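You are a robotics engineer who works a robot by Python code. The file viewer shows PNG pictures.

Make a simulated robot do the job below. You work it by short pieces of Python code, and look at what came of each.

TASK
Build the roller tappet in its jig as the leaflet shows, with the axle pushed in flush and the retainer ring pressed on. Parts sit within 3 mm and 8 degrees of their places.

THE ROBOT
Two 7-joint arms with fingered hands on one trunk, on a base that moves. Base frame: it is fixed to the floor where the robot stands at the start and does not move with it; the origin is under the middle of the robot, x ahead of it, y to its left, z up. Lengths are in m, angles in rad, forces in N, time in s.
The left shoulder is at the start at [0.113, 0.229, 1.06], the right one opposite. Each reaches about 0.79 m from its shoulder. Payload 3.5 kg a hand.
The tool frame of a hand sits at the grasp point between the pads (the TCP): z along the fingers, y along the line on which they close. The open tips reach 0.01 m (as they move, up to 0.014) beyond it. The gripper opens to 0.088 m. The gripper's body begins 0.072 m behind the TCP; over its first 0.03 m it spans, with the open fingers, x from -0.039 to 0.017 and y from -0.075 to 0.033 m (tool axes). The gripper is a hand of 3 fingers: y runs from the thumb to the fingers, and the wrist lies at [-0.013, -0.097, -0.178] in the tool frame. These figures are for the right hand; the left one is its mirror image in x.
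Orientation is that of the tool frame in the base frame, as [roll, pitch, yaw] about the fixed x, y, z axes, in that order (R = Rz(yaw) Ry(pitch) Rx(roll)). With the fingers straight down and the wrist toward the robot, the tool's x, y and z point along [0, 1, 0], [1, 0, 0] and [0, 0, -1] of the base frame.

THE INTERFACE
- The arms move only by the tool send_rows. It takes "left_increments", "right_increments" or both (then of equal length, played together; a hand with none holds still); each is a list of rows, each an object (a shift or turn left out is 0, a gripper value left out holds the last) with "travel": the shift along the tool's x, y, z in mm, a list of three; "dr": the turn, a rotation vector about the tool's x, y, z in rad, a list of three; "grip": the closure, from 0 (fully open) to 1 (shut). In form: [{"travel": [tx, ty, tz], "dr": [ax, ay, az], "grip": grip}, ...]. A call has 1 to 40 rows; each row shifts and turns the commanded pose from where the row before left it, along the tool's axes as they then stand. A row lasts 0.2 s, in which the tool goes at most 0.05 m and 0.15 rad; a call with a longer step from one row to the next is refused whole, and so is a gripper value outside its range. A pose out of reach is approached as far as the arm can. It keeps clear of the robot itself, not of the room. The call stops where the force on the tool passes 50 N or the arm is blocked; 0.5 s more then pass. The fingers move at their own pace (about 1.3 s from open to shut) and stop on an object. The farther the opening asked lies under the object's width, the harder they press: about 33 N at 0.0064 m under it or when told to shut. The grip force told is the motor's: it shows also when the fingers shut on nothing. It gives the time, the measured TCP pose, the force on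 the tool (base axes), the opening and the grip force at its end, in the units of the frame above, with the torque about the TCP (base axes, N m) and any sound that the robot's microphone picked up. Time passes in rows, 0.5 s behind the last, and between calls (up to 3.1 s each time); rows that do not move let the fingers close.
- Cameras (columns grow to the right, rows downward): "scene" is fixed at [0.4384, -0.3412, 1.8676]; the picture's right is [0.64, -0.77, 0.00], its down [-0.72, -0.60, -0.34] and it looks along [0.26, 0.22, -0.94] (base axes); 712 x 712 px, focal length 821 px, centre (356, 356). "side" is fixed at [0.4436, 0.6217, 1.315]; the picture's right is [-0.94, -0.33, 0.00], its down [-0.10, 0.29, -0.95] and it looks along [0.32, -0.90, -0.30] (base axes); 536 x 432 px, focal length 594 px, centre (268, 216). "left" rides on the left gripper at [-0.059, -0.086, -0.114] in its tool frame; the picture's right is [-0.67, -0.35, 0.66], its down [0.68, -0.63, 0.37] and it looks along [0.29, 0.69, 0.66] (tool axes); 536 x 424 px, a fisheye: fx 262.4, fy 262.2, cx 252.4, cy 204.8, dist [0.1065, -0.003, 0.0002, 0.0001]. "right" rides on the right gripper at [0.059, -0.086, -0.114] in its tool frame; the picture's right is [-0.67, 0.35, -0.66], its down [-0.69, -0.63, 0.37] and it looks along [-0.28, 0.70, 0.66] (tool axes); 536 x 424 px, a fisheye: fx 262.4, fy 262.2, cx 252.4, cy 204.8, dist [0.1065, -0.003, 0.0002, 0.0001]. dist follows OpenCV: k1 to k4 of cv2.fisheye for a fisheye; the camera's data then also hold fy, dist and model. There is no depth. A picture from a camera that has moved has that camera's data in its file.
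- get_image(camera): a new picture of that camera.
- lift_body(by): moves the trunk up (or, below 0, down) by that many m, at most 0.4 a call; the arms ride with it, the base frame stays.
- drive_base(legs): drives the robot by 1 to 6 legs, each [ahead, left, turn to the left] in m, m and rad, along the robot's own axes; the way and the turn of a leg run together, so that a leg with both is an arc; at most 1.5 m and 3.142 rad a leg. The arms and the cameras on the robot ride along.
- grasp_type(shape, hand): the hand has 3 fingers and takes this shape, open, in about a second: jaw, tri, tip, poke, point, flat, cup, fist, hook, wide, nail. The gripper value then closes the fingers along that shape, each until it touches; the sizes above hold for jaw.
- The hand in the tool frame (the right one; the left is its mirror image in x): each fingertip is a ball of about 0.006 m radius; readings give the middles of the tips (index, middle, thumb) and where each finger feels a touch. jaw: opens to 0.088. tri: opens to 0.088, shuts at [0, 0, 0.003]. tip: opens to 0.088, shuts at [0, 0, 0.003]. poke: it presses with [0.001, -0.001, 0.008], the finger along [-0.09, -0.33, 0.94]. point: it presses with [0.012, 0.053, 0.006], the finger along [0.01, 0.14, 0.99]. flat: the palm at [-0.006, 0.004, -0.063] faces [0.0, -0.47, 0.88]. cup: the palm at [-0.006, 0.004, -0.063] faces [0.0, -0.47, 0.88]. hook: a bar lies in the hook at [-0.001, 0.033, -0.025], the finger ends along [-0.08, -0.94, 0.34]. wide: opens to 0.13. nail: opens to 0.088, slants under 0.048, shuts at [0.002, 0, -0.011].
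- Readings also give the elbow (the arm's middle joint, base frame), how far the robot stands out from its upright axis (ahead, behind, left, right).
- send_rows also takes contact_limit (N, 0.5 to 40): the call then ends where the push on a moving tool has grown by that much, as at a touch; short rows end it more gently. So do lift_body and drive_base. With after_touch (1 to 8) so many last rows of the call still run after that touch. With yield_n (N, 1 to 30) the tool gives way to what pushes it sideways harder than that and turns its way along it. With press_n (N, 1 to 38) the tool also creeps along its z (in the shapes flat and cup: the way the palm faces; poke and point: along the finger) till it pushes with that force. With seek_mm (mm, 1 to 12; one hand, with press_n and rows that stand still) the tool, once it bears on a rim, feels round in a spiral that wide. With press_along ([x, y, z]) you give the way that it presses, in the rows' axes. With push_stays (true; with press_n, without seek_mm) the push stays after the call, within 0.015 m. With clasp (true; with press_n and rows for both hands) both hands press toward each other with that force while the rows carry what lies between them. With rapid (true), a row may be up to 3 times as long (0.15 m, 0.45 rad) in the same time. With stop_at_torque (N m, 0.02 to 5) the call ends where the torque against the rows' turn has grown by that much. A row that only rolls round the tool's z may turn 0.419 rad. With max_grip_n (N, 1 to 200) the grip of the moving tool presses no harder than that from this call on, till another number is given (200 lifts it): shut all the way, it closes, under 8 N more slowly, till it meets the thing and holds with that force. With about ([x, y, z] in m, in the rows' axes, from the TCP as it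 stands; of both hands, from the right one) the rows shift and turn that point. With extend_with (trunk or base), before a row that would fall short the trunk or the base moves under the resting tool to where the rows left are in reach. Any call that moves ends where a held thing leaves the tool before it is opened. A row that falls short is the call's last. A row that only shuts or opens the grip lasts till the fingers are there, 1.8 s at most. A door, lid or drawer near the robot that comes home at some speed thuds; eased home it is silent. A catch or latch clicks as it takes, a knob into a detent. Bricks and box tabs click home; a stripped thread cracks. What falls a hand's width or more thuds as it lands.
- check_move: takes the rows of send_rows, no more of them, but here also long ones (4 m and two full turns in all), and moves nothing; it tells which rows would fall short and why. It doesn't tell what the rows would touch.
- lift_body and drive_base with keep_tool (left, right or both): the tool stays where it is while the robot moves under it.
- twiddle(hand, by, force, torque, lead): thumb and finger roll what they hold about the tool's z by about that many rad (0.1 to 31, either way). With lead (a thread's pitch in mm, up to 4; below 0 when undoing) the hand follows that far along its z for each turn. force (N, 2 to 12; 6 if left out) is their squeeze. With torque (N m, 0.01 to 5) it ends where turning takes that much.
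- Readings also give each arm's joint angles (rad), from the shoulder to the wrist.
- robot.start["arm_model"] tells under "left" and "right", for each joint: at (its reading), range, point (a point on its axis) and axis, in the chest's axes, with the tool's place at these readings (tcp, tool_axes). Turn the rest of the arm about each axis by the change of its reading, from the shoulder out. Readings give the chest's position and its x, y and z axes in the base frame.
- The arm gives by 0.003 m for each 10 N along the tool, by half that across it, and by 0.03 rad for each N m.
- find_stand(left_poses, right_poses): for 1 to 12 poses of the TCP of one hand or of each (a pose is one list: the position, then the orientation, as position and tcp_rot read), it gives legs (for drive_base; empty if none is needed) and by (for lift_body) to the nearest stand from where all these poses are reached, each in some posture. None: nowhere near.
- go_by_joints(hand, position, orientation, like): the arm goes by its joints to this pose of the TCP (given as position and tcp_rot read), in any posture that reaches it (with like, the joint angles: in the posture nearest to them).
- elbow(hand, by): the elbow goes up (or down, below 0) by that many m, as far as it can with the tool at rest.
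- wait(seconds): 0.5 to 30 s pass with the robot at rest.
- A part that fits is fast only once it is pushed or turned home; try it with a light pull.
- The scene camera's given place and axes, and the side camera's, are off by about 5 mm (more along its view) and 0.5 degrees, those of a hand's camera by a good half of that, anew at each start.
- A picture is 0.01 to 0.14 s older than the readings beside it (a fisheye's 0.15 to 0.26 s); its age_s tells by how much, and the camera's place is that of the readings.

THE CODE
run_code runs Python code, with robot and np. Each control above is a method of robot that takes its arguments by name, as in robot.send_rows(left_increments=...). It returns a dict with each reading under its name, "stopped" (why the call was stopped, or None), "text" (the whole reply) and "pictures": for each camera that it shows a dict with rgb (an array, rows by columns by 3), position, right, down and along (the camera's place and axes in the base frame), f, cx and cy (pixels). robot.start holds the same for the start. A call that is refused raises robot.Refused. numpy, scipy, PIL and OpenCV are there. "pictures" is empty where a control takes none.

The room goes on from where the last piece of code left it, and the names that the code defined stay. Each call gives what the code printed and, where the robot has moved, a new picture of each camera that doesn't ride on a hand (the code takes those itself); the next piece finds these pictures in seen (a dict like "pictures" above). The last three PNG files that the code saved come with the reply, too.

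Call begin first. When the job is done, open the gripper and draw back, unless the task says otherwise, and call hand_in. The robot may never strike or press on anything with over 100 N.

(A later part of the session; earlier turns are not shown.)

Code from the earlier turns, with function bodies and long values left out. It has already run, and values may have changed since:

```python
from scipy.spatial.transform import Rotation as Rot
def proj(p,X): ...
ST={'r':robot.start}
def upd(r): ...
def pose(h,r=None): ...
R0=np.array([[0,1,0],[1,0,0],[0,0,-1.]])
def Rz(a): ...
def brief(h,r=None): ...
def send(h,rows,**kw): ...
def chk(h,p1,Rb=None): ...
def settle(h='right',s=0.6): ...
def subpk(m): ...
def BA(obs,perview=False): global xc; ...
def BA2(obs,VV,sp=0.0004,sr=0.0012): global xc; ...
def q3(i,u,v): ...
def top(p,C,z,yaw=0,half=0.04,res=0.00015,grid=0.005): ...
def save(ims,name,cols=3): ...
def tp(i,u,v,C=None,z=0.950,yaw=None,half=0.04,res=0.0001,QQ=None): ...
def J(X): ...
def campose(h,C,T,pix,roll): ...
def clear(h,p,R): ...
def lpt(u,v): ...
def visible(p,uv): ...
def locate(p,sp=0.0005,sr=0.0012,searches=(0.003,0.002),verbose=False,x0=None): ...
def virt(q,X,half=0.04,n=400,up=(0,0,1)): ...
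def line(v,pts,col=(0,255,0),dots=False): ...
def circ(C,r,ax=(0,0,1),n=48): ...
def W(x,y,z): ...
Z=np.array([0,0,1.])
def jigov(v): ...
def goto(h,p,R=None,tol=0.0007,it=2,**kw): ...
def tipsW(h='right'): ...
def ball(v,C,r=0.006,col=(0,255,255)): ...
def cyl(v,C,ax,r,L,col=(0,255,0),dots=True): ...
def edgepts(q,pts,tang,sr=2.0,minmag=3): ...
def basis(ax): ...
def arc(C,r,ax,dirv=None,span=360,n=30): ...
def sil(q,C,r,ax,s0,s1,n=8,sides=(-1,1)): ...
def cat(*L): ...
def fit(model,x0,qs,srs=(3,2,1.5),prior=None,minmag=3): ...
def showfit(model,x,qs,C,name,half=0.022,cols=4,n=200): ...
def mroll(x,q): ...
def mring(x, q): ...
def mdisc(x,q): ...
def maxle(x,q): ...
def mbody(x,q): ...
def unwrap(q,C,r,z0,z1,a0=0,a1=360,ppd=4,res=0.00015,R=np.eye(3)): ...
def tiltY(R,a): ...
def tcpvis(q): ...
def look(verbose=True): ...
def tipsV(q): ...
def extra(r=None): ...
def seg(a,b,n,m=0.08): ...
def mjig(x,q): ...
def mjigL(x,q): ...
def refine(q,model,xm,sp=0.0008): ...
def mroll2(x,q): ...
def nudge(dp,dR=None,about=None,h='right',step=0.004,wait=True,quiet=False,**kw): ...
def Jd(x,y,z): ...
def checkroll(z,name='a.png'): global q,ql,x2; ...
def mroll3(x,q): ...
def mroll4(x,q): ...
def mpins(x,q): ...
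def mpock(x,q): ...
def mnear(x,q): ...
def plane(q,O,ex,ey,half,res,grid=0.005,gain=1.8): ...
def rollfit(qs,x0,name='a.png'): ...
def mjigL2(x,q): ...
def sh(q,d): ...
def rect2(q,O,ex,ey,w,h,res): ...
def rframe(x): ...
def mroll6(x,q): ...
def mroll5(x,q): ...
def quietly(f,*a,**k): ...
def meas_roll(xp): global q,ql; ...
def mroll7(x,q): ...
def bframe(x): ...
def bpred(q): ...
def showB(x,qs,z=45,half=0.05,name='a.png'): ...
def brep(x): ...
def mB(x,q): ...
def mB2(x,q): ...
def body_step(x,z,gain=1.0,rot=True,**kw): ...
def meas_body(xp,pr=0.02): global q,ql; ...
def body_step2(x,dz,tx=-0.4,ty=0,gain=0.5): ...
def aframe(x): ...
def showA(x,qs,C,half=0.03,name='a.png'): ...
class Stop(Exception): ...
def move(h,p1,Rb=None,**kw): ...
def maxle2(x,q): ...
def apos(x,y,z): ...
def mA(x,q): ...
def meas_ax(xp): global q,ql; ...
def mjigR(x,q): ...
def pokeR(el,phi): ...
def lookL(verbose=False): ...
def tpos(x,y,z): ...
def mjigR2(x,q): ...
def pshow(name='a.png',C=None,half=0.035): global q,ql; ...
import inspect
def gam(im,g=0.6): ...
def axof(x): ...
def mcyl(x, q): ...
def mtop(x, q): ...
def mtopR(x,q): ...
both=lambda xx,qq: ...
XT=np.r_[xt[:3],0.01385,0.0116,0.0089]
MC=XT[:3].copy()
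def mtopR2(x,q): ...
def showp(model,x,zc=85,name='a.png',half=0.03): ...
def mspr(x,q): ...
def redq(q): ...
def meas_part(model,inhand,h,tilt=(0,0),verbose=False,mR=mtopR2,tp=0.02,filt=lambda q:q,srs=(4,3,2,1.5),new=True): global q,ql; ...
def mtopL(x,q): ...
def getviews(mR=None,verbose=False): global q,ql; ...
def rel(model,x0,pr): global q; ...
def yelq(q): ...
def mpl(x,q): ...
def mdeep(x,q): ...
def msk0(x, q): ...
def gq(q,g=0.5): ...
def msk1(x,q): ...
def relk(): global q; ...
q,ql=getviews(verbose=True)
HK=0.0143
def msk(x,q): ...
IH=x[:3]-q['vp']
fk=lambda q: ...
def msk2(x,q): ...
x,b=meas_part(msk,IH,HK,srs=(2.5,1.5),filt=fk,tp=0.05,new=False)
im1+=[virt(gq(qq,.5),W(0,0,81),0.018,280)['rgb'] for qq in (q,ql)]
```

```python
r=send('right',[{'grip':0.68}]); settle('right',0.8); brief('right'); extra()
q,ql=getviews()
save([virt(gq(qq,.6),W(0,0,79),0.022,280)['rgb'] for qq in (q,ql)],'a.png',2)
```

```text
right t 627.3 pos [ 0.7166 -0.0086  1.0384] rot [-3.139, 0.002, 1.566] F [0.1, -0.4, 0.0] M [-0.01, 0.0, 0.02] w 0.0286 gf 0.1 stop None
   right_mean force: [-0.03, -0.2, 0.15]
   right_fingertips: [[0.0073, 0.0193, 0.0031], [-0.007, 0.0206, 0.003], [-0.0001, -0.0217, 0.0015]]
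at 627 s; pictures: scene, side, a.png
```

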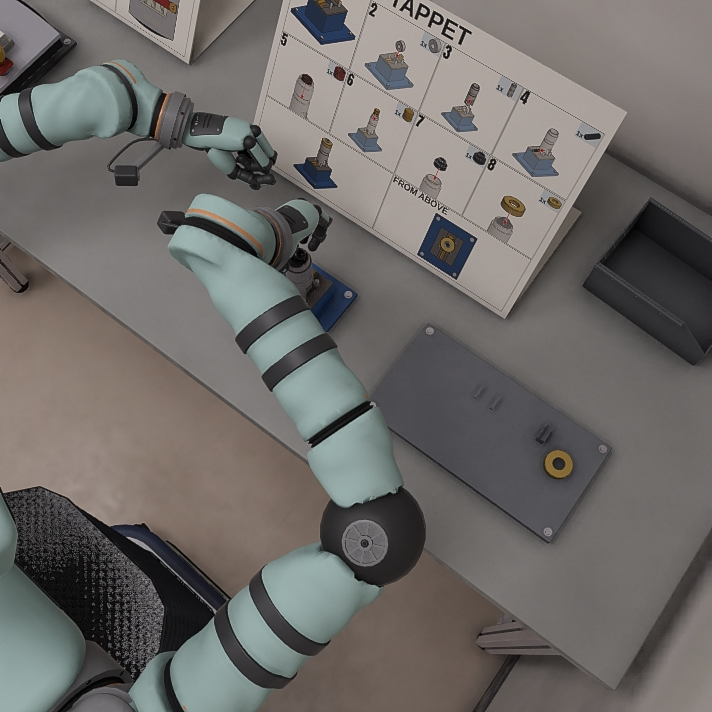

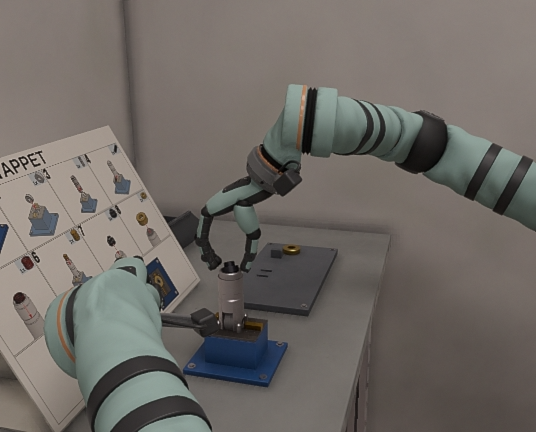

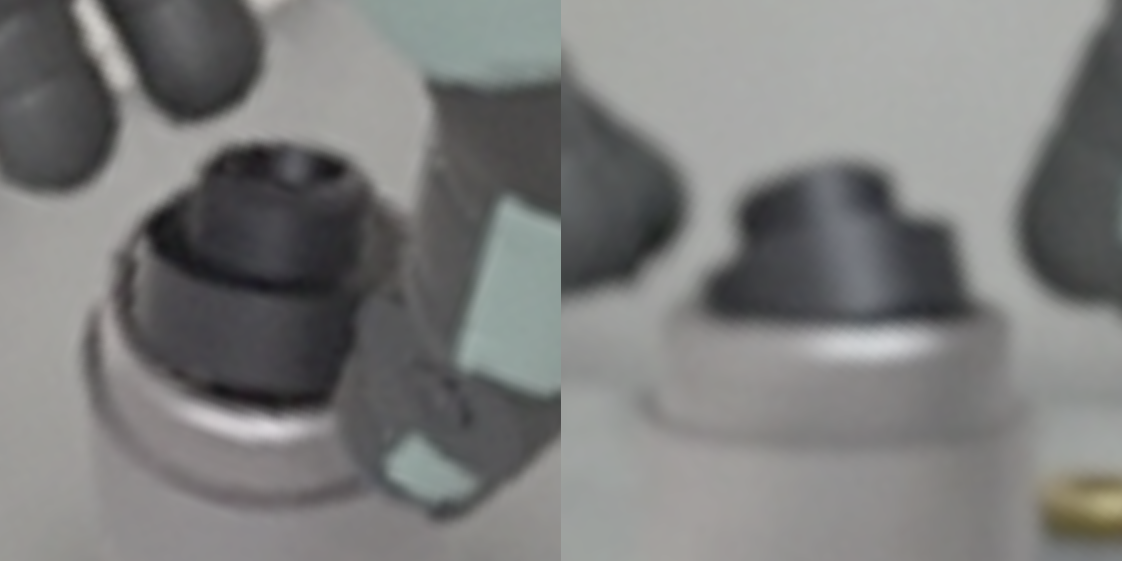

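```python
def axt(x):
    return Rot.from_rotvec([x[3],x[4],0]).apply([0,0,1.0])
def mskT(x,q):
    C=x[:3];ax=axt(x);rf=0.0107;rn=0.0066;hf=0.0077;d=q['position']-C;B=C-ax*HK
    if q['cam']=='left':
        return cat(sil(q,C,rn,ax,-0.004,-0.001,5),sil(q,B,rf,ax,0.002,0.007,6,(1,)),arc(C,rn-0.0003,ax,Z,130,12),arc(B+ax*hf,rf,ax,Rz(75)@d,25,4),arc(B+ax*hf,rf,ax,Rz(-80)@d,15,3))
    return cat(arc(C,rn-0.0002,ax,-d,170,16),sil(q,C,rn,ax,-0.003,-0.001,3,(-1,)),arc(B+ax*hf,rf,ax,Rz(-25)@d,100,14),arc(B,rf,ax,Rz(-15)@d,70,10),arc(B+ax*hf,rf,ax,Rz(70)@-d,30,5))
x0=np.r_[MC+[0.0025,-0.002,0.0085],np.radians(18),np.radians(16)]
xT=fit(mskT,x0,[fk(q),fk(ql)],(4,3,2,1.5),prior=[.003,.003,.003,.2,.2])
def rept(x):
    ax=axt(x);th=np.degrees(np.arccos(ax[2]));u=np.r_[ax[:2],0];u/=np.linalg.norm(u);e=u-ax*(u@ax);e/=np.linalg.norm(e);B=x[:3]-ax*HK
    print('tilt %.1f toward az %.0f'%(th,np.degrees(np.arctan2(u[1],u[0]))),'nose top',((x[:3]-MC)*1000).round(2))
    for n,P_ in(('A high bottom',B-e*0.0107),('high top',B-e*0.0107+ax*0.0077),('low bottom',B+e*0.0107),('low top',B+e*0.0107+ax*0.0077)):
        w=(P_-MC)*1000;print('  ',n,'u %.2f z %.2f'%(w@u,w[2]),w.round(2))
    return u,e,ax
u,e,ax=rept(xT)
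showfit(mskT,xT,[fk(q),fk(ql)],W(0,0,80),'a.png',half=0.02,cols=2,n=280)
```

```text
fit n 66 med 0.27 [ 0.7177 -0.0131  1.0366  0.2573  0.1435]
tilt 16.9 toward az -61 nose top [ 1.77 -2.44  9.41]
   A high bottom u -11.40 z -1.17 [-5.24 10.13 -1.17]
   high top u -9.17 z 6.20 [-4.15  8.18  6.2 ]
   low bottom u 9.08 z -7.38 [ 4.73 -7.75 -7.38]
   low top u 11.31 z -0.01 [ 5.82 -9.71 -0.01]
at 627 s; pictures: a.png
```

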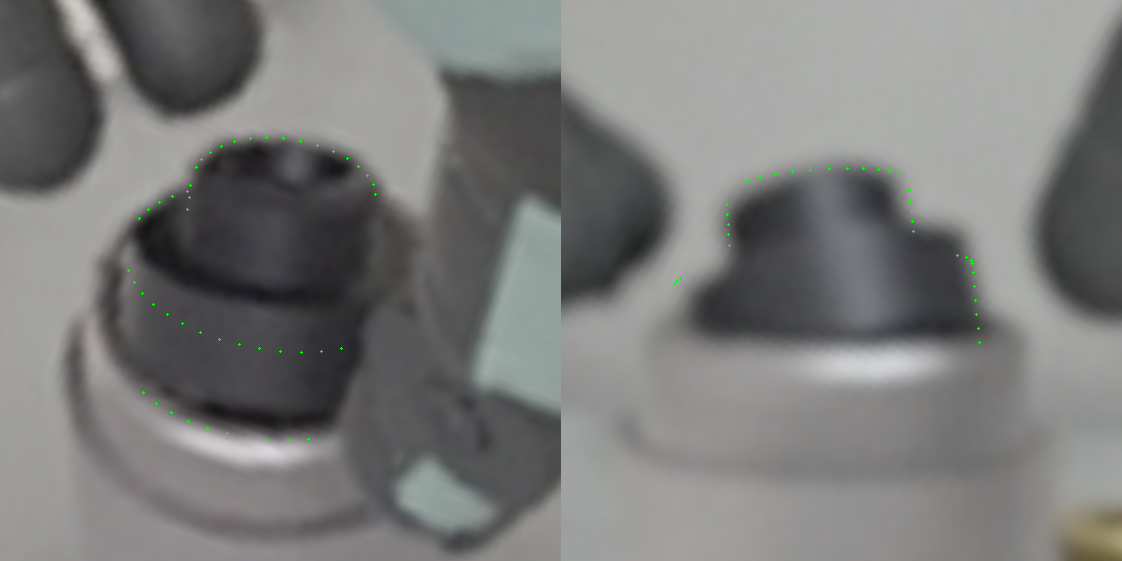

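```python
def init(th,az,uA=-10.6,zA=0.4):
    u=np.array([np.cos(np.radians(az)),np.sin(np.radians(az)),0]);rv=np.cross(Z,u)*np.radians(th)
    x=np.r_[0,0,0,rv[:2]];ax=axt(x);e=u-ax*(u@ax);e/=np.linalg.norm(e)
    x[:3]=MC+(u*uA+Z*zA)/1000+e*0.0107+ax*HK;return x
best=[]
for th in (22,26,30):
  for az in (-45,-58):
    xx=quietly(fit,mskT,init(th,az),[fk(q),fk(ql)],(2,1.5),prior=[.003,.003,.003,.2,.2])
    sc_=0
    for qq in (fk(q),fk(ql)):
        pts,tg=mskT(xx,qq);ee,nn,ok=edgepts(qq,pts,tg,1.5,3);sc_+=(np.exp(-(((proj(qq,pts)-ee)*nn).sum(1)/0.4)**2)*ok).sum()
    best.append((sc_,xx));print(th,az,round(sc_,1),np.degrees(xx[3:]).round(1),((xx[:3]-MC)*1000).round(1))
xT=max(best,key=lambda t:t[0])[1]
u,e,ax=rept(xT)
showfit(mskT,xT,[fk(q),fk(ql)],W(0,0,80),'a.png',half=0.02,cols=2,n=280)
```

```text
22 -45 36.6 [21.9 20.4] [ 3.7 -4.6  8. ]
22 -58 35.5 [22.5 19.3] [ 3.5 -4.6  8.1]
26 -45 36.4 [22.  20.1] [ 3.6 -4.6  8. ]
26 -58 35.6 [22.3 19.6] [ 3.5 -4.6  8.1]
30 -45 36.4 [22.  20.2] [ 3.6 -4.6  8. ]
30 -58 35.2 [22.7 18.9] [ 3.4 -4.6  8.2]
tilt 29.9 toward az -47 nose top [ 3.68 -4.62  8.  ]
   A high bottom u -10.52 z 0.94 [-7.5   7.39  0.94]
   high top u -6.68 z 7.61 [-4.88  4.57  7.61]
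   low bottom u 8.03 z -9.74 [ 5.13 -6.19 -9.74]
   low top u 11.87 z -3.06 [ 7.75 -9.   -3.06]
at 627 s; pictures: a.png
```

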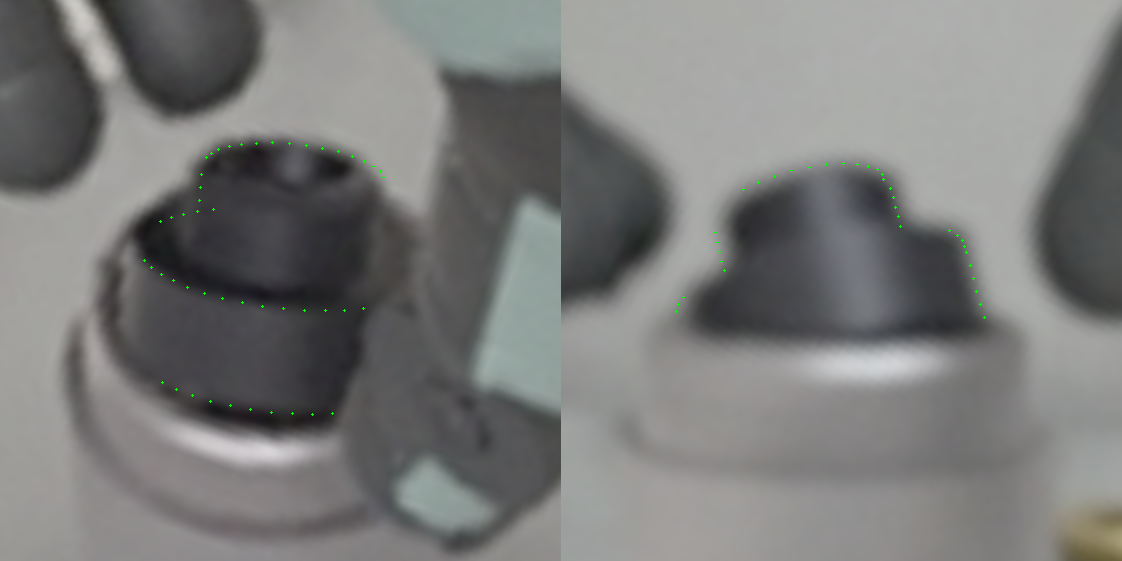

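```python
nudge([0,0,0.012],step=0.004,quiet=True)
q,ql=getviews()
TH=np.array([0.0001,-0.0215,0.0021])
def thumb(q): return q['vp']+q['vR']@TH
tg=MC+u*(-0.0080)+Z*0.0175
nudge(tg-thumb(q),step=0.004,contact_limit=2)
q,ql=getviews()
print('thumb',(thumb(q)-MC)*1000,'target',(tg-MC)*1000); extra()
def showth(name='a.png',zc=85):
    ims=[]
    for qq in (q,ql):
        v=virt(gq(qq,0.6),W(0,0,zc),0.024,280); ball(v,thumb(q),0.0055,(0,255,0)); ims.append(v['rgb'])
    if name: save(ims,name,2)
    return ims
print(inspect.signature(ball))
showth()
```

```text
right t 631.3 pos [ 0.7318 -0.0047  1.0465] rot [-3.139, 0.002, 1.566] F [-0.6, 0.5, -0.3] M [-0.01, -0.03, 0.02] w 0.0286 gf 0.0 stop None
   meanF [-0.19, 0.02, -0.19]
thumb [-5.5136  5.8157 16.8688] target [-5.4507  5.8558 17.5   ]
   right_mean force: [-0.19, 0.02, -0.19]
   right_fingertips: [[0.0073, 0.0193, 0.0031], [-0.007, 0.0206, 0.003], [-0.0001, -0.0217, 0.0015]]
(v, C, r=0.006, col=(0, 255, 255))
at 631 s; pictures: scene, side, a.png
```

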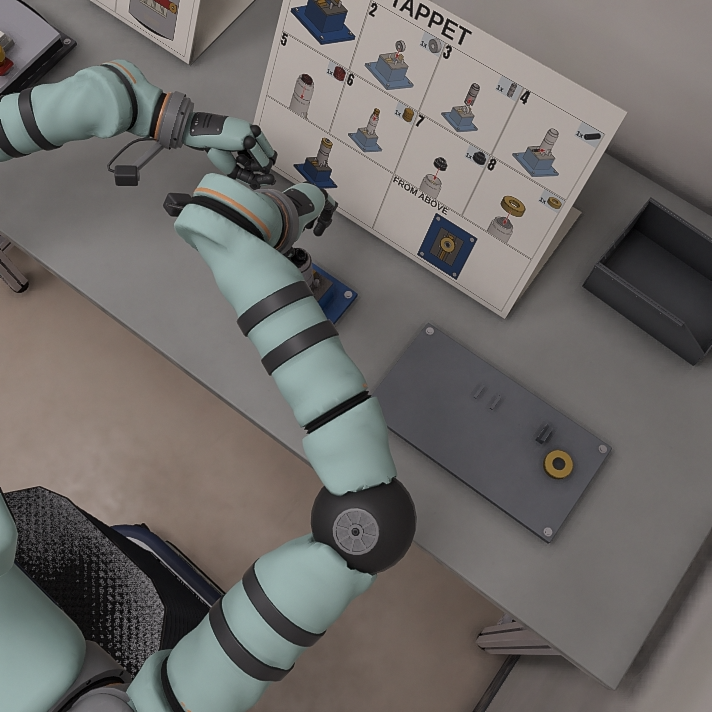

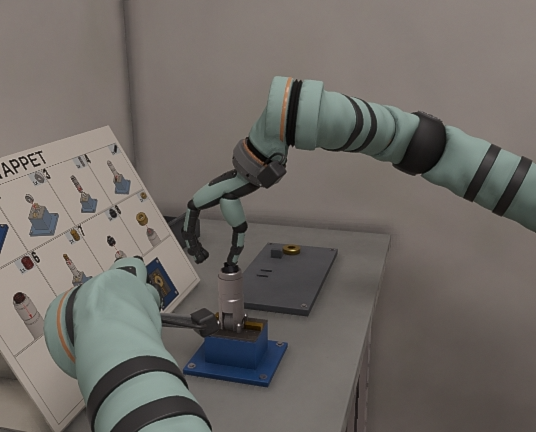

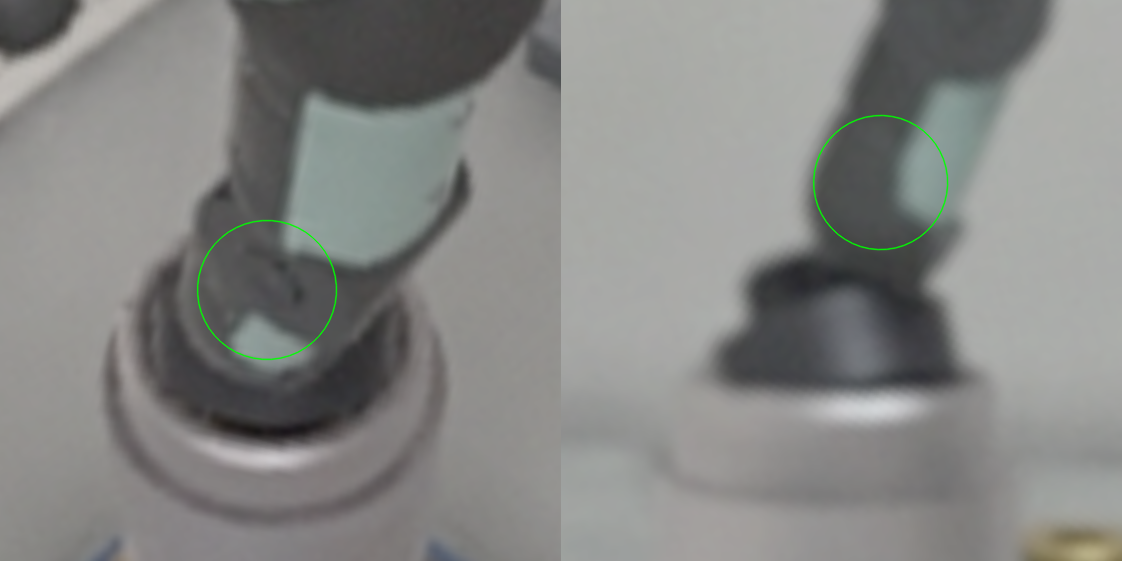

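```python
nudge(-u*0.001,step=0.001,quiet=True)
r=nudge(-u*0.0015-Z*0.006,step=0.0005,contact_limit=3); extra()
q,ql=getviews(); print('thumb',(thumb(q)-MC)*1000)
showth();
```

```text
STOP stopped in row 10 (right hand): the force on the tool changed by as much as was asked; the commanded pose now lies on the row's line, as far along as the tool got
right t 635.6 pos [ 0.7299 -0.0031  1.0431] rot [-3.137, 0.004, 1.565] F [-1.0, 0.2, 3.1] M [-0.01, 0.06, -0.04] w 0.0278 gf 0.0 stop None
   meanF [-1.23, 1.01, 2.76]
   right_mean force: [-1.23, 1.01, 2.76]
   right_fingertips: [[0.0073, 0.0193, 0.0031], [-0.007, 0.0206, 0.003], [-0.0003, -0.0214, 0.0027]]
   right_touch: [-, -, [-0.0034, -0.0202, 0.0078]]
thumb [-7.2696  7.8476 13.6643]
at 636 s; pictures: scene, side, a.png
```

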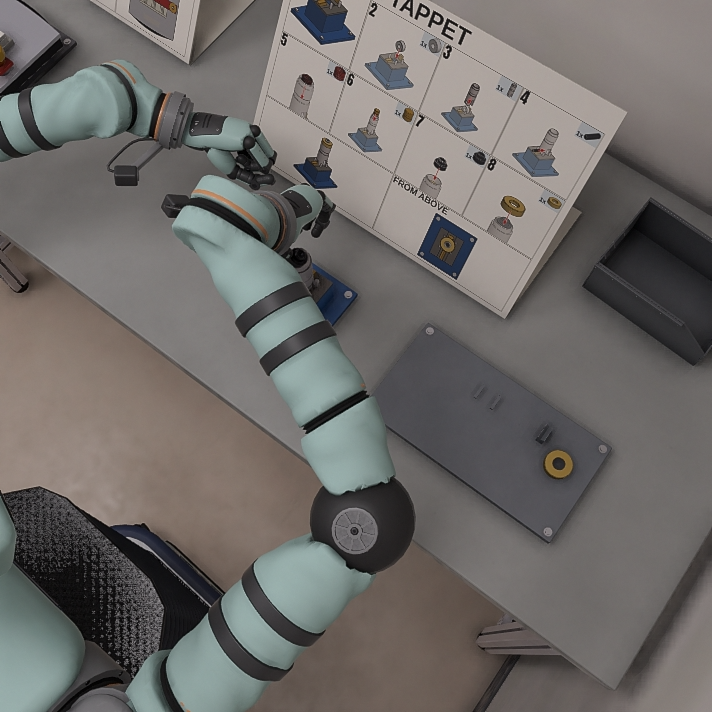

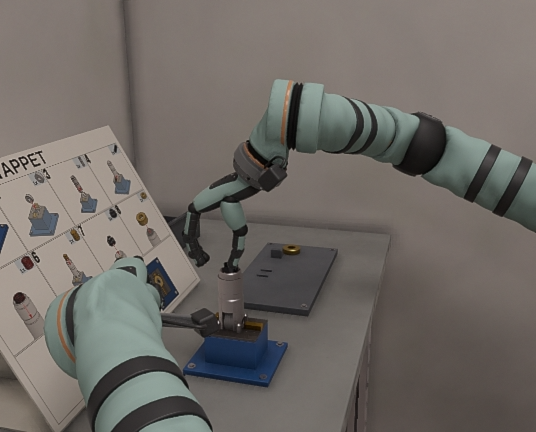

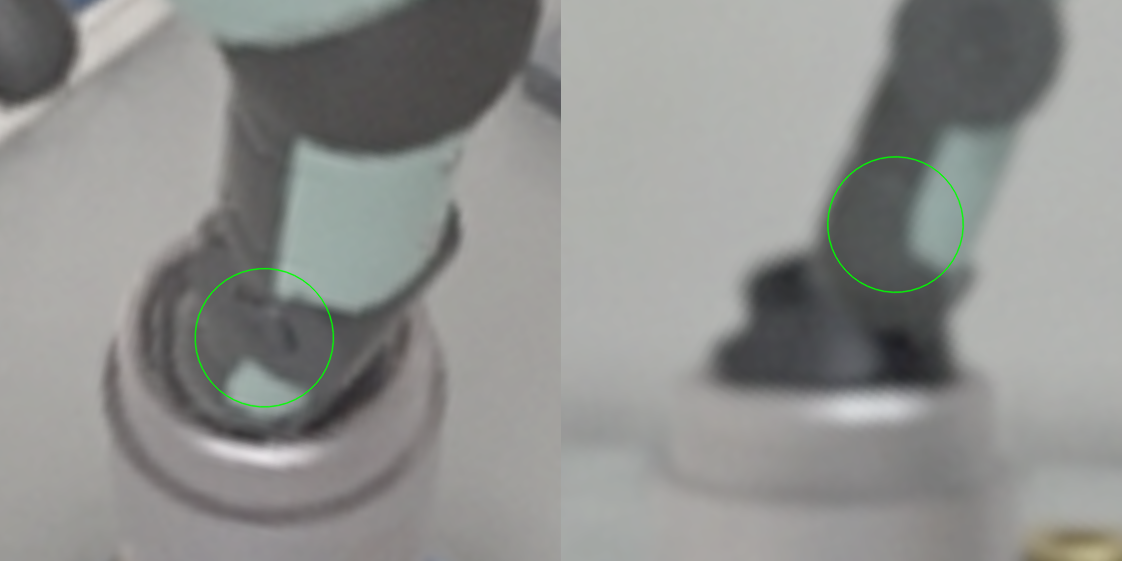

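```python
nudge(Z*0.003,step=0.001,quiet=True)
q,ql=getviews()
tg=MC+u*(-0.0075)+Z*0.0165
nudge(tg-thumb(q),step=0.001,quiet=True,contact_limit=2)
q,ql=getviews(); print('thumb',(thumb(q)-MC)*1000,(tg-MC)*1000)
r=nudge(-u*0.0005-Z*0.005,step=0.0005,contact_limit=5); extra()
q,ql=getviews(); print('thumb',(thumb(q)-MC)*1000)
showth();
```

```text
thumb [-5.3314  5.4708 16.3058] [-5.11    5.4898 16.5   ]
STOP stopped in row 7 (right hand): the force on the tool changed by as much as was asked; the commanded pose now lies on the row's line, as far along as the tool got
right t 641.3 pos [ 0.7309 -0.0053  1.0456] rot [-3.139, 0.003, 1.565] F [-0.9, -0.2, 0.8] M [-0.01, 0.08, -0.03] w 0.0285 gf 0.0 stop None
   meanF [-1.02, 0.1, 1.22]
   right_mean force: [-1.02, 0.1, 1.22]
   right_fingertips: [[0.0073, 0.0193, 0.0031], [-0.007, 0.0206, 0.003], [-0.0005, -0.0212, 0.0019]]
   right_touch: [-, -, [-0.0025, -0.023, 0.0089]]
thumb [-6.0724  5.1131 15.3344]
at 641 s; pictures: scene, side, a.png
```

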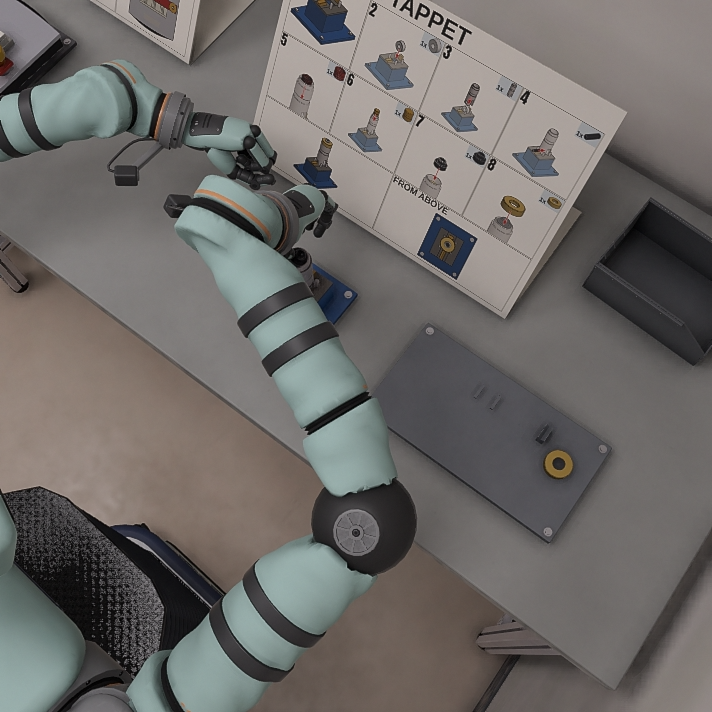

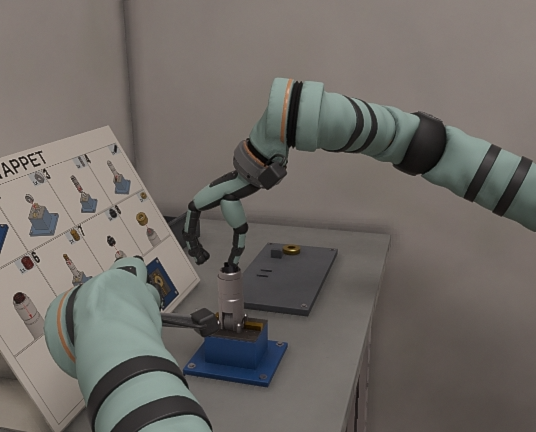

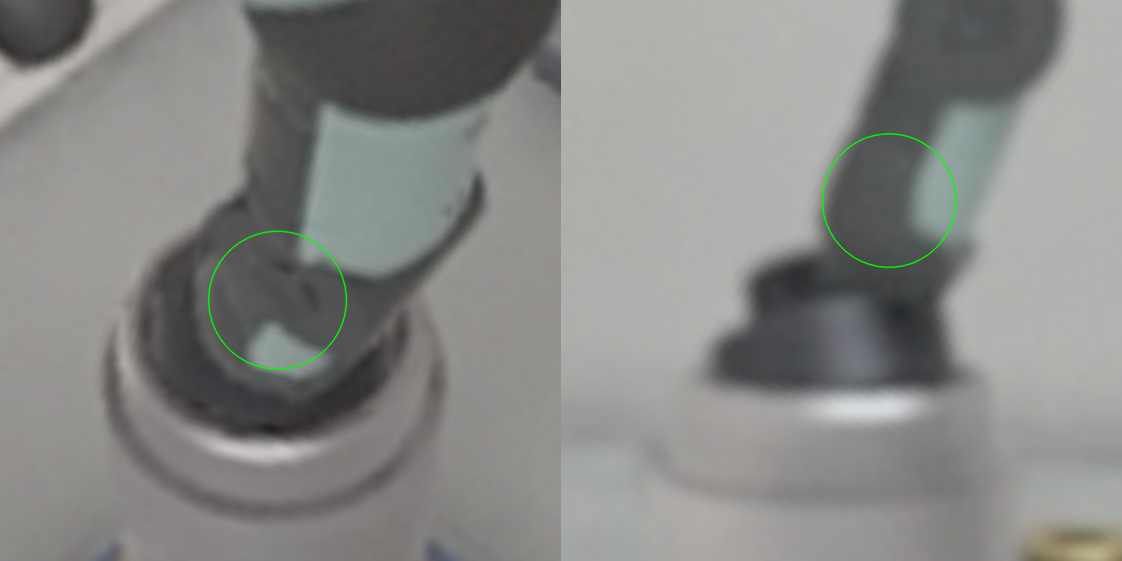

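```python
nudge(Z*0.035,step=0.006,quiet=True)
r=robot.grasp_type(shape='tip',hand='right'); upd(r)
send('right',[{'grip':0.73}]); settle('right',0.5); extra()
axS=axt(xT); thS=np.arccos(axS[2]); print(np.degrees(thS))
thS=np.radians(28); vS=np.cross(Z,u); Rt=Rot.from_rotvec(vS*thS).as_matrix(); axS=Rt@Z
Rg=Rt@Rz(43)@R0
print('tool y',Rg[:,1],'v',vS)
pa=xT[:3]+axS*0.030
print(chk('right',pa,Rg))
goto('right',pa,Rg,step=0.01,rstep=0.1)
q,ql=getviews(verbose=True); q=look(True)
ims=[virt(gq(qq,0.6),W(0,0,90),0.035,280)['rgb'] for qq in (q,ql)]
save(ims,'a.png',2); print(ST['r']['right_elbow'])
```

```text
right_mean force: [0.33, -0.04, -0.08]
   right_fingertips: [[-0.0003, 0.0169, 0.0039], [-0.0071, -0.0027, -0.0399], [0.0, -0.0175, 0.0023]]
29.927532966427915
tool y [0.7314 0.6819 0.0004] v [ 0.732   0.6813 -0.    ]
every row is in reach
right fingertips at the last pose, as now bent (base frame): [[0.741, -0.012, 1.058], [0.745, -0.045, 1.093], [0.716, -0.037, 1.059]]
right t 652.6 pos [ 0.728  -0.0265  1.0624] rot [3.141, -0.488, 2.321] F [-0.4, -0.2, 0.7] M [0.03, -0.01, 0.03] w 0.025 gf 0.1 stop None
left shift mm [ 0.11  0.05 -0.05] (np.float64(-0.40122830867767334), np.float64(0.19833588600158691), np.float32(0.90448016))
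loc right ['j1', 'j2', 'j4', 'L0', 'L4', 'L7', 'L12'] rms 0.14 [ 0.74  0.08  0.72 -0.5   0.96  1.58]
vis tcp [ 0.7292 -0.0255  1.0616] vis-meas mm [ 1.23  0.98 -0.79] rot deg [ 0.07  0.05 -0.07]
[0.5271, -0.323, 1.0725]
at 653 s; pictures: scene, side, a.png
```

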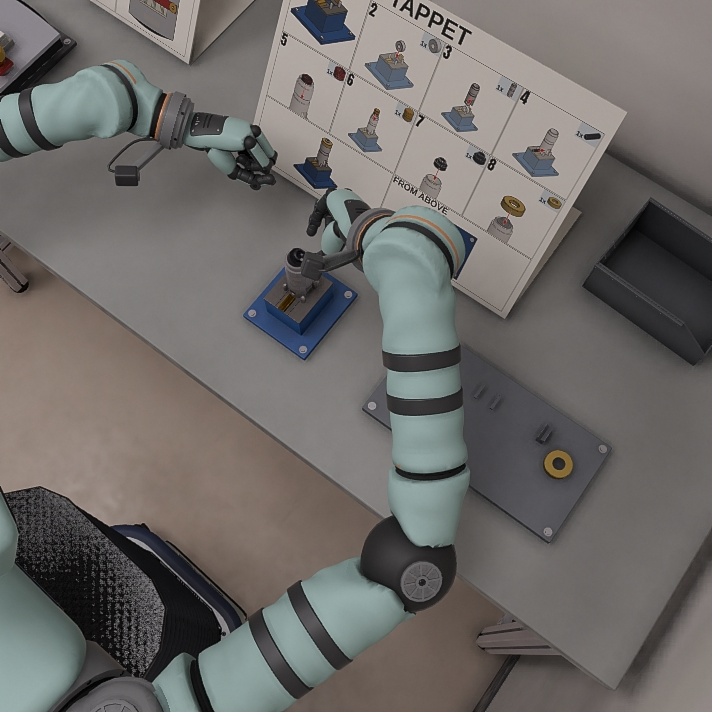

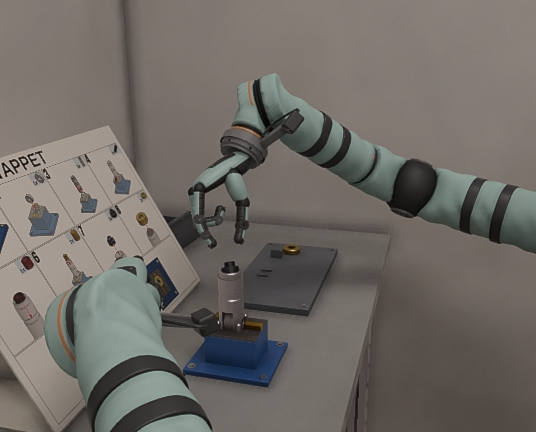

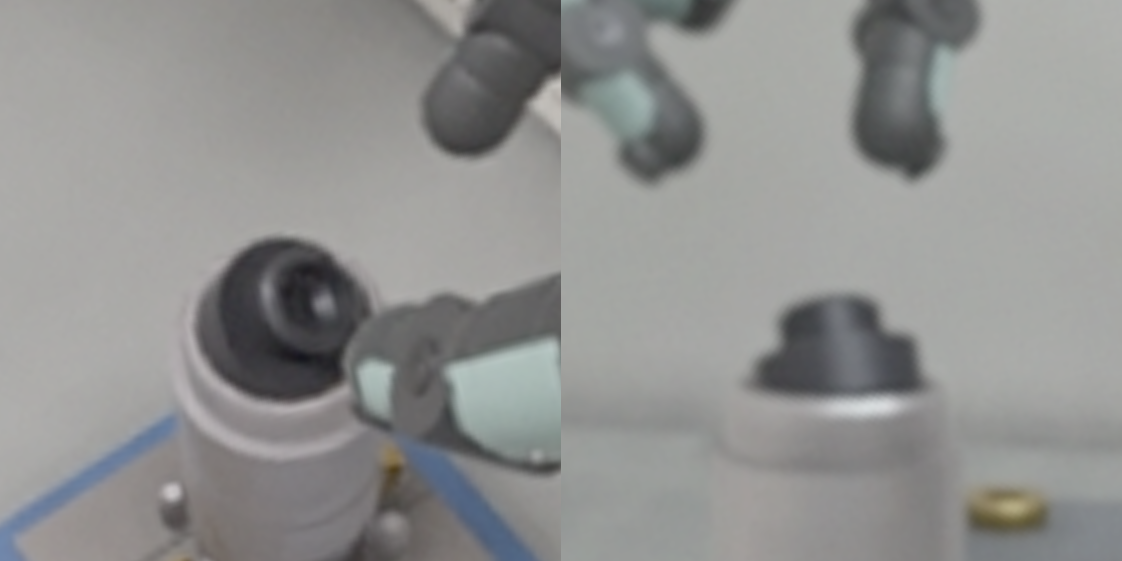

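```python
def mskU(x,q):
    C=x[:3];ax=axt(x);rf=0.0107;rn=0.0066;hf=0.0077;d=q['position']-C;B=C-ax*HK
    if q['cam']=='left':
        return cat(sil(q,C,rn,ax,-0.004,-0.001,5),sil(q,B,rf,ax,0.002,0.007,6,(1,)),arc(C,rn-0.0003,ax,Z,130,12),arc(B+ax*hf,rf,ax,Rz(75)@d,25,4))
    dh=d.copy();dh[2]=0
    return cat(arc(B+ax*hf,rf,ax,Rz(20)@-dh,70,12),arc(B+ax*hf,rf,ax,Rz(-50)@dh,70,12),arc(C-ax*0.0005,rn,ax,Rz(-60)@dh,140,14))
xU=fit(mskU,xT,[fk(q),fk(ql)],(3,2,1.5),prior=[.002,.002,.002,.1,.1])
rept(xU)
def drawsk(x,qs,zc=80,half=0.02,n=280,balls=()):
    ims=[]
    ax=axt(x);C=x[:3]
    for qq in qs:
        v=virt(gq(qq,0.55),W(0,0,zc),half,n)
        for r_,h_,col in((0.0066,0,(0,255,0)),(0.0107,0.0066,(255,255,0)),(0.0107,HK,(255,0,0))): line(v,circ(C-ax*h_,r_,ax),col,True)
        line(v,circ(MC,0.0118),(0,128,255),True)
        for b_ in balls: ball(v,b_,0.006)
        ims.append(v['rgb'])
    return ims
save(drawsk(xT,[q,ql])+drawsk(xU,[q,ql]),'a.png',2)
```

```text
fit n 68 med 0.27 [ 0.7189 -0.0141  1.0349  0.4848  0.3388]
tilt 33.9 toward az -55 nose top [ 2.95 -3.49  7.73]
   A high bottom u -12.30 z 1.83 [-6.71 10.32  1.83]
   high top u -8.01 z 8.22 [-4.25  6.81  8.22]
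   low bottom u 5.46 z -10.11 [  3.47  -4.24 -10.11]
   low top u 9.75 z -3.71 [ 5.93 -7.76 -3.71]
at 653 s; pictures: a.png
```

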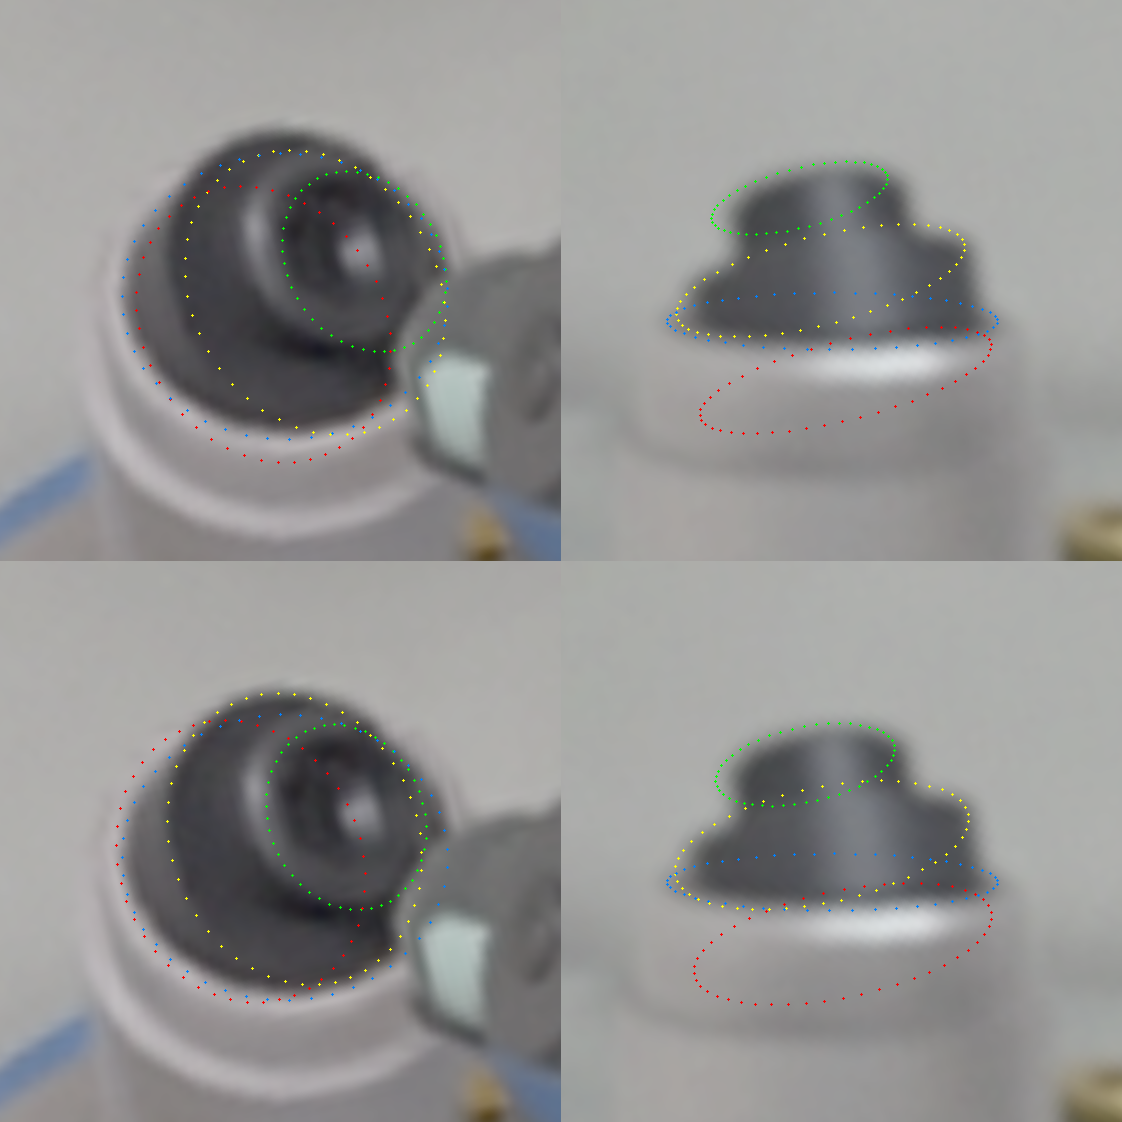

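```python
def mskU(x,q):
    C=x[:3];ax=axt(x);rf=0.0107;rn=0.0066;hf=0.0077;d=q['position']-C;B=C-ax*HK
    if q['cam']=='left':
        return cat(sil(q,C,rn,ax,-0.004,-0.001,5),sil(q,B,rf,ax,0.002,0.007,6,(1,)),arc(C,rn-0.0003,ax,Z,130,12),arc(B+ax*hf,rf,ax,Rz(-70)@d,25,4),arc(B+ax*hf,rf,ax,Rz(100)@d,20,4))
    dh=d.copy();dh[2]=0
    return cat(arc(B+ax*hf,rf,ax,Rz(15)@-dh,80,14),arc(B+ax*hf,rf,ax,Rz(-70)@dh,70,12),arc(C-ax*0.001,rn+0.0002,ax,Rz(-80)@dh,120,14))
def score(model,xx,qs):
    sc_=0
    for qq in qs:
        pts,tg=model(xx,qq);ee,nn,ok=edgepts(qq,pts,tg,1.5,2);sc_+=(np.exp(-(((proj(qq,pts)-ee)*nn).sum(1)/0.4)**2)*ok).sum()
    return sc_
best=[]
for th in (16,20,25):
  for az in (-40,-55):
   for zA in (0.5,-0.7):
    xx=quietly(fit,mskU,init(th,az,-11.3,zA),[fk(q),fk(ql)],(2,1.5),prior=[.003,.003,.003,.2,.2],minmag=2)
    sc_=score(mskU,xx,[fk(q),fk(ql)])
    best.append((sc_,xx));print(th,az,round(sc_,1),np.degrees(xx[3:]).round(1),((xx[:3]-MC)*1000).round(1))
xU=max(best,key=lambda t:t[0])[1]
uU,eU,aU=rept(xU)
save(drawsk(xU,[q,ql])+showfit(mskU,xU,[fk(q),fk(ql)],W(0,0,80),None,half=0.02,n=280),'a.png',2)
```

```text
16 -40 41.0 [16.4 13.2] [ 2.6 -3.1 10.3]
16 -40 32.1 [20.4 17.4] [ 2.8 -2.7  8.3]
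16 -55 40.5 [19.3 13.2] [ 2.5 -3.4  9.8]
16 -55 37.3 [19. 13.] [ 2.8 -2.7  8.8]
20 -40 41.0 [17.6 13.1] [ 2.6 -3.2 10.1]
20 -40 32.0 [20.8 17.1] [ 2.8 -2.8  8.4]
20 -55 40.9 [18.3 13.1] [ 2.5 -3.3 10. ]
20 -55 32.0 [20.9 17. ] [ 2.8 -2.8  8.4]
25 -40 32.0 [20.8 17. ] [ 2.8 -2.8  8.4]
25 -40 32.0 [20.9 17.1] [ 2.8 -2.8  8.4]
25 -55 31.9 [21. 17.] [ 2.7 -2.9  8.4]
25 -55 36.2 [20.  13.6] [ 2.8 -2.8  8.7]
tilt 21.1 toward az -51 nose top [ 2.64 -3.13 10.31]
   A high bottom u -11.03 z 0.82 [-6.84  8.66  0.82]
   high top u -8.26 z 8.00 [-5.1  6.5  8. ]
   low bottom u 8.93 z -6.88 [ 5.67 -6.91 -6.88]
   low top u 11.70 z 0.30 [ 7.4  -9.07  0.3 ]
at 653 s; pictures: a.png
```

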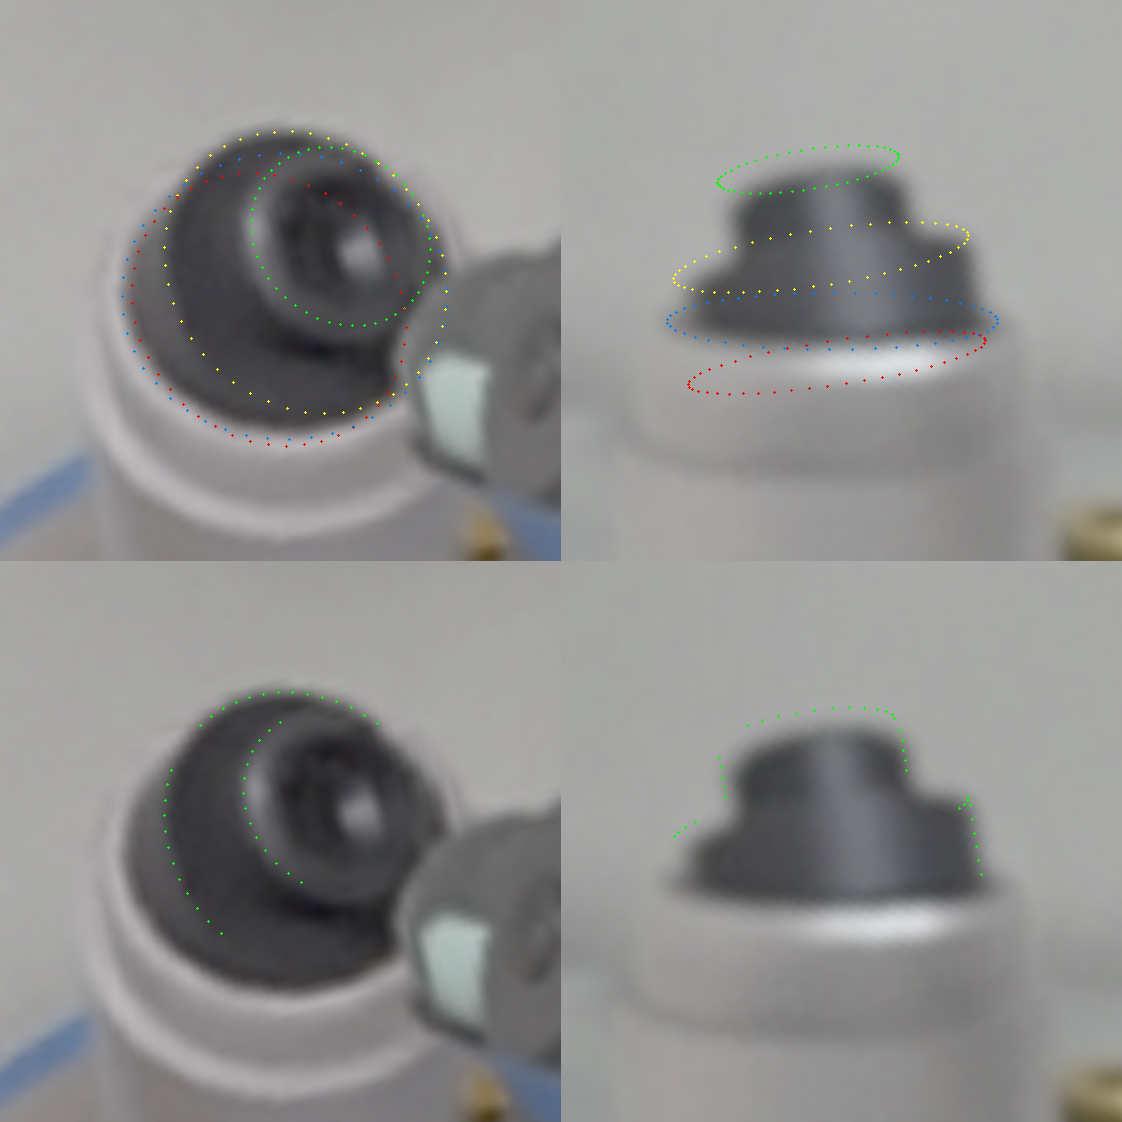

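```python
uS=np.array([np.cos(np.radians(-50)),np.sin(np.radians(-50)),0]); vS=np.cross(Z,uS)
Rt=Rot.from_rotvec(vS*np.radians(23)).as_matrix(); axS=Rt@Z; Rg=Rt@Rz(40)@R0
NT=MC+np.array([0.0026,-0.0030,0.0091])
xS=np.r_[NT,Rot.from_matrix(Rt).as_rotvec()[:2]]
TM=np.array([0,-0.0003,0.003])
def mid(q): return q['vp']+q['vR']@TM
def tips2(q):
    t=tipsV(q);return t[0],t[2]
p,R=pose('right')
nudge(NT+axS*0.008-mid(q),dR=Rg@R.T,about=p+R@TM,step=0.004,contact_limit=2)
q,ql=getviews(); e_=(mid(q)-NT)*1000; print('mid-NT (u,v,ax)',e_@np.cross(vS,axS),e_@vS,e_@axS)
nudge(NT+axS*0.002-mid(q),step=0.0015,contact_limit=2)
q,ql=getviews(); e_=(mid(q)-NT)*1000; print('mid-NT (u,v,ax)',e_@np.cross(vS,axS),e_@vS,e_@axS); extra()
save(drawsk(xS,[q,ql],zc=84,half=0.028,balls=tips2(q)),'a.png',2)
```

```text
right t 654.5 pos [ 0.7219 -0.0172  1.0478] rot [3.141, -0.404, 2.274] F [0.8, -0.3, -0.1] M [0.02, -0.05, 0.02] w 0.025 gf 0.1 stop None
   meanF [0.01, 0.14, -0.03]
mid-NT (u,v,ax) -0.638982764885368 0.1311002933164395 8.647880021069431
right t 656.5 pos [ 0.7207 -0.0143  1.0412] rot [3.141, -0.404, 2.274] F [0.1, 0.2, -0.7] M [0.02, 0.0, 0.0] w 0.025 gf 0.1 stop None
   meanF [0.03, -0.02, 0.07]
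mid-NT (u,v,ax) -0.15244326344917233 0.266078700536068 1.7817626687448662
   right_mean force: [0.03, -0.02, 0.07]
   right_fingertips: [[-0.0003, 0.0169, 0.0039], [-0.0071, -0.0027, -0.0399], [0.0, -0.0175, 0.0023]]
at 657 s; pictures: scene, side, a.png
```

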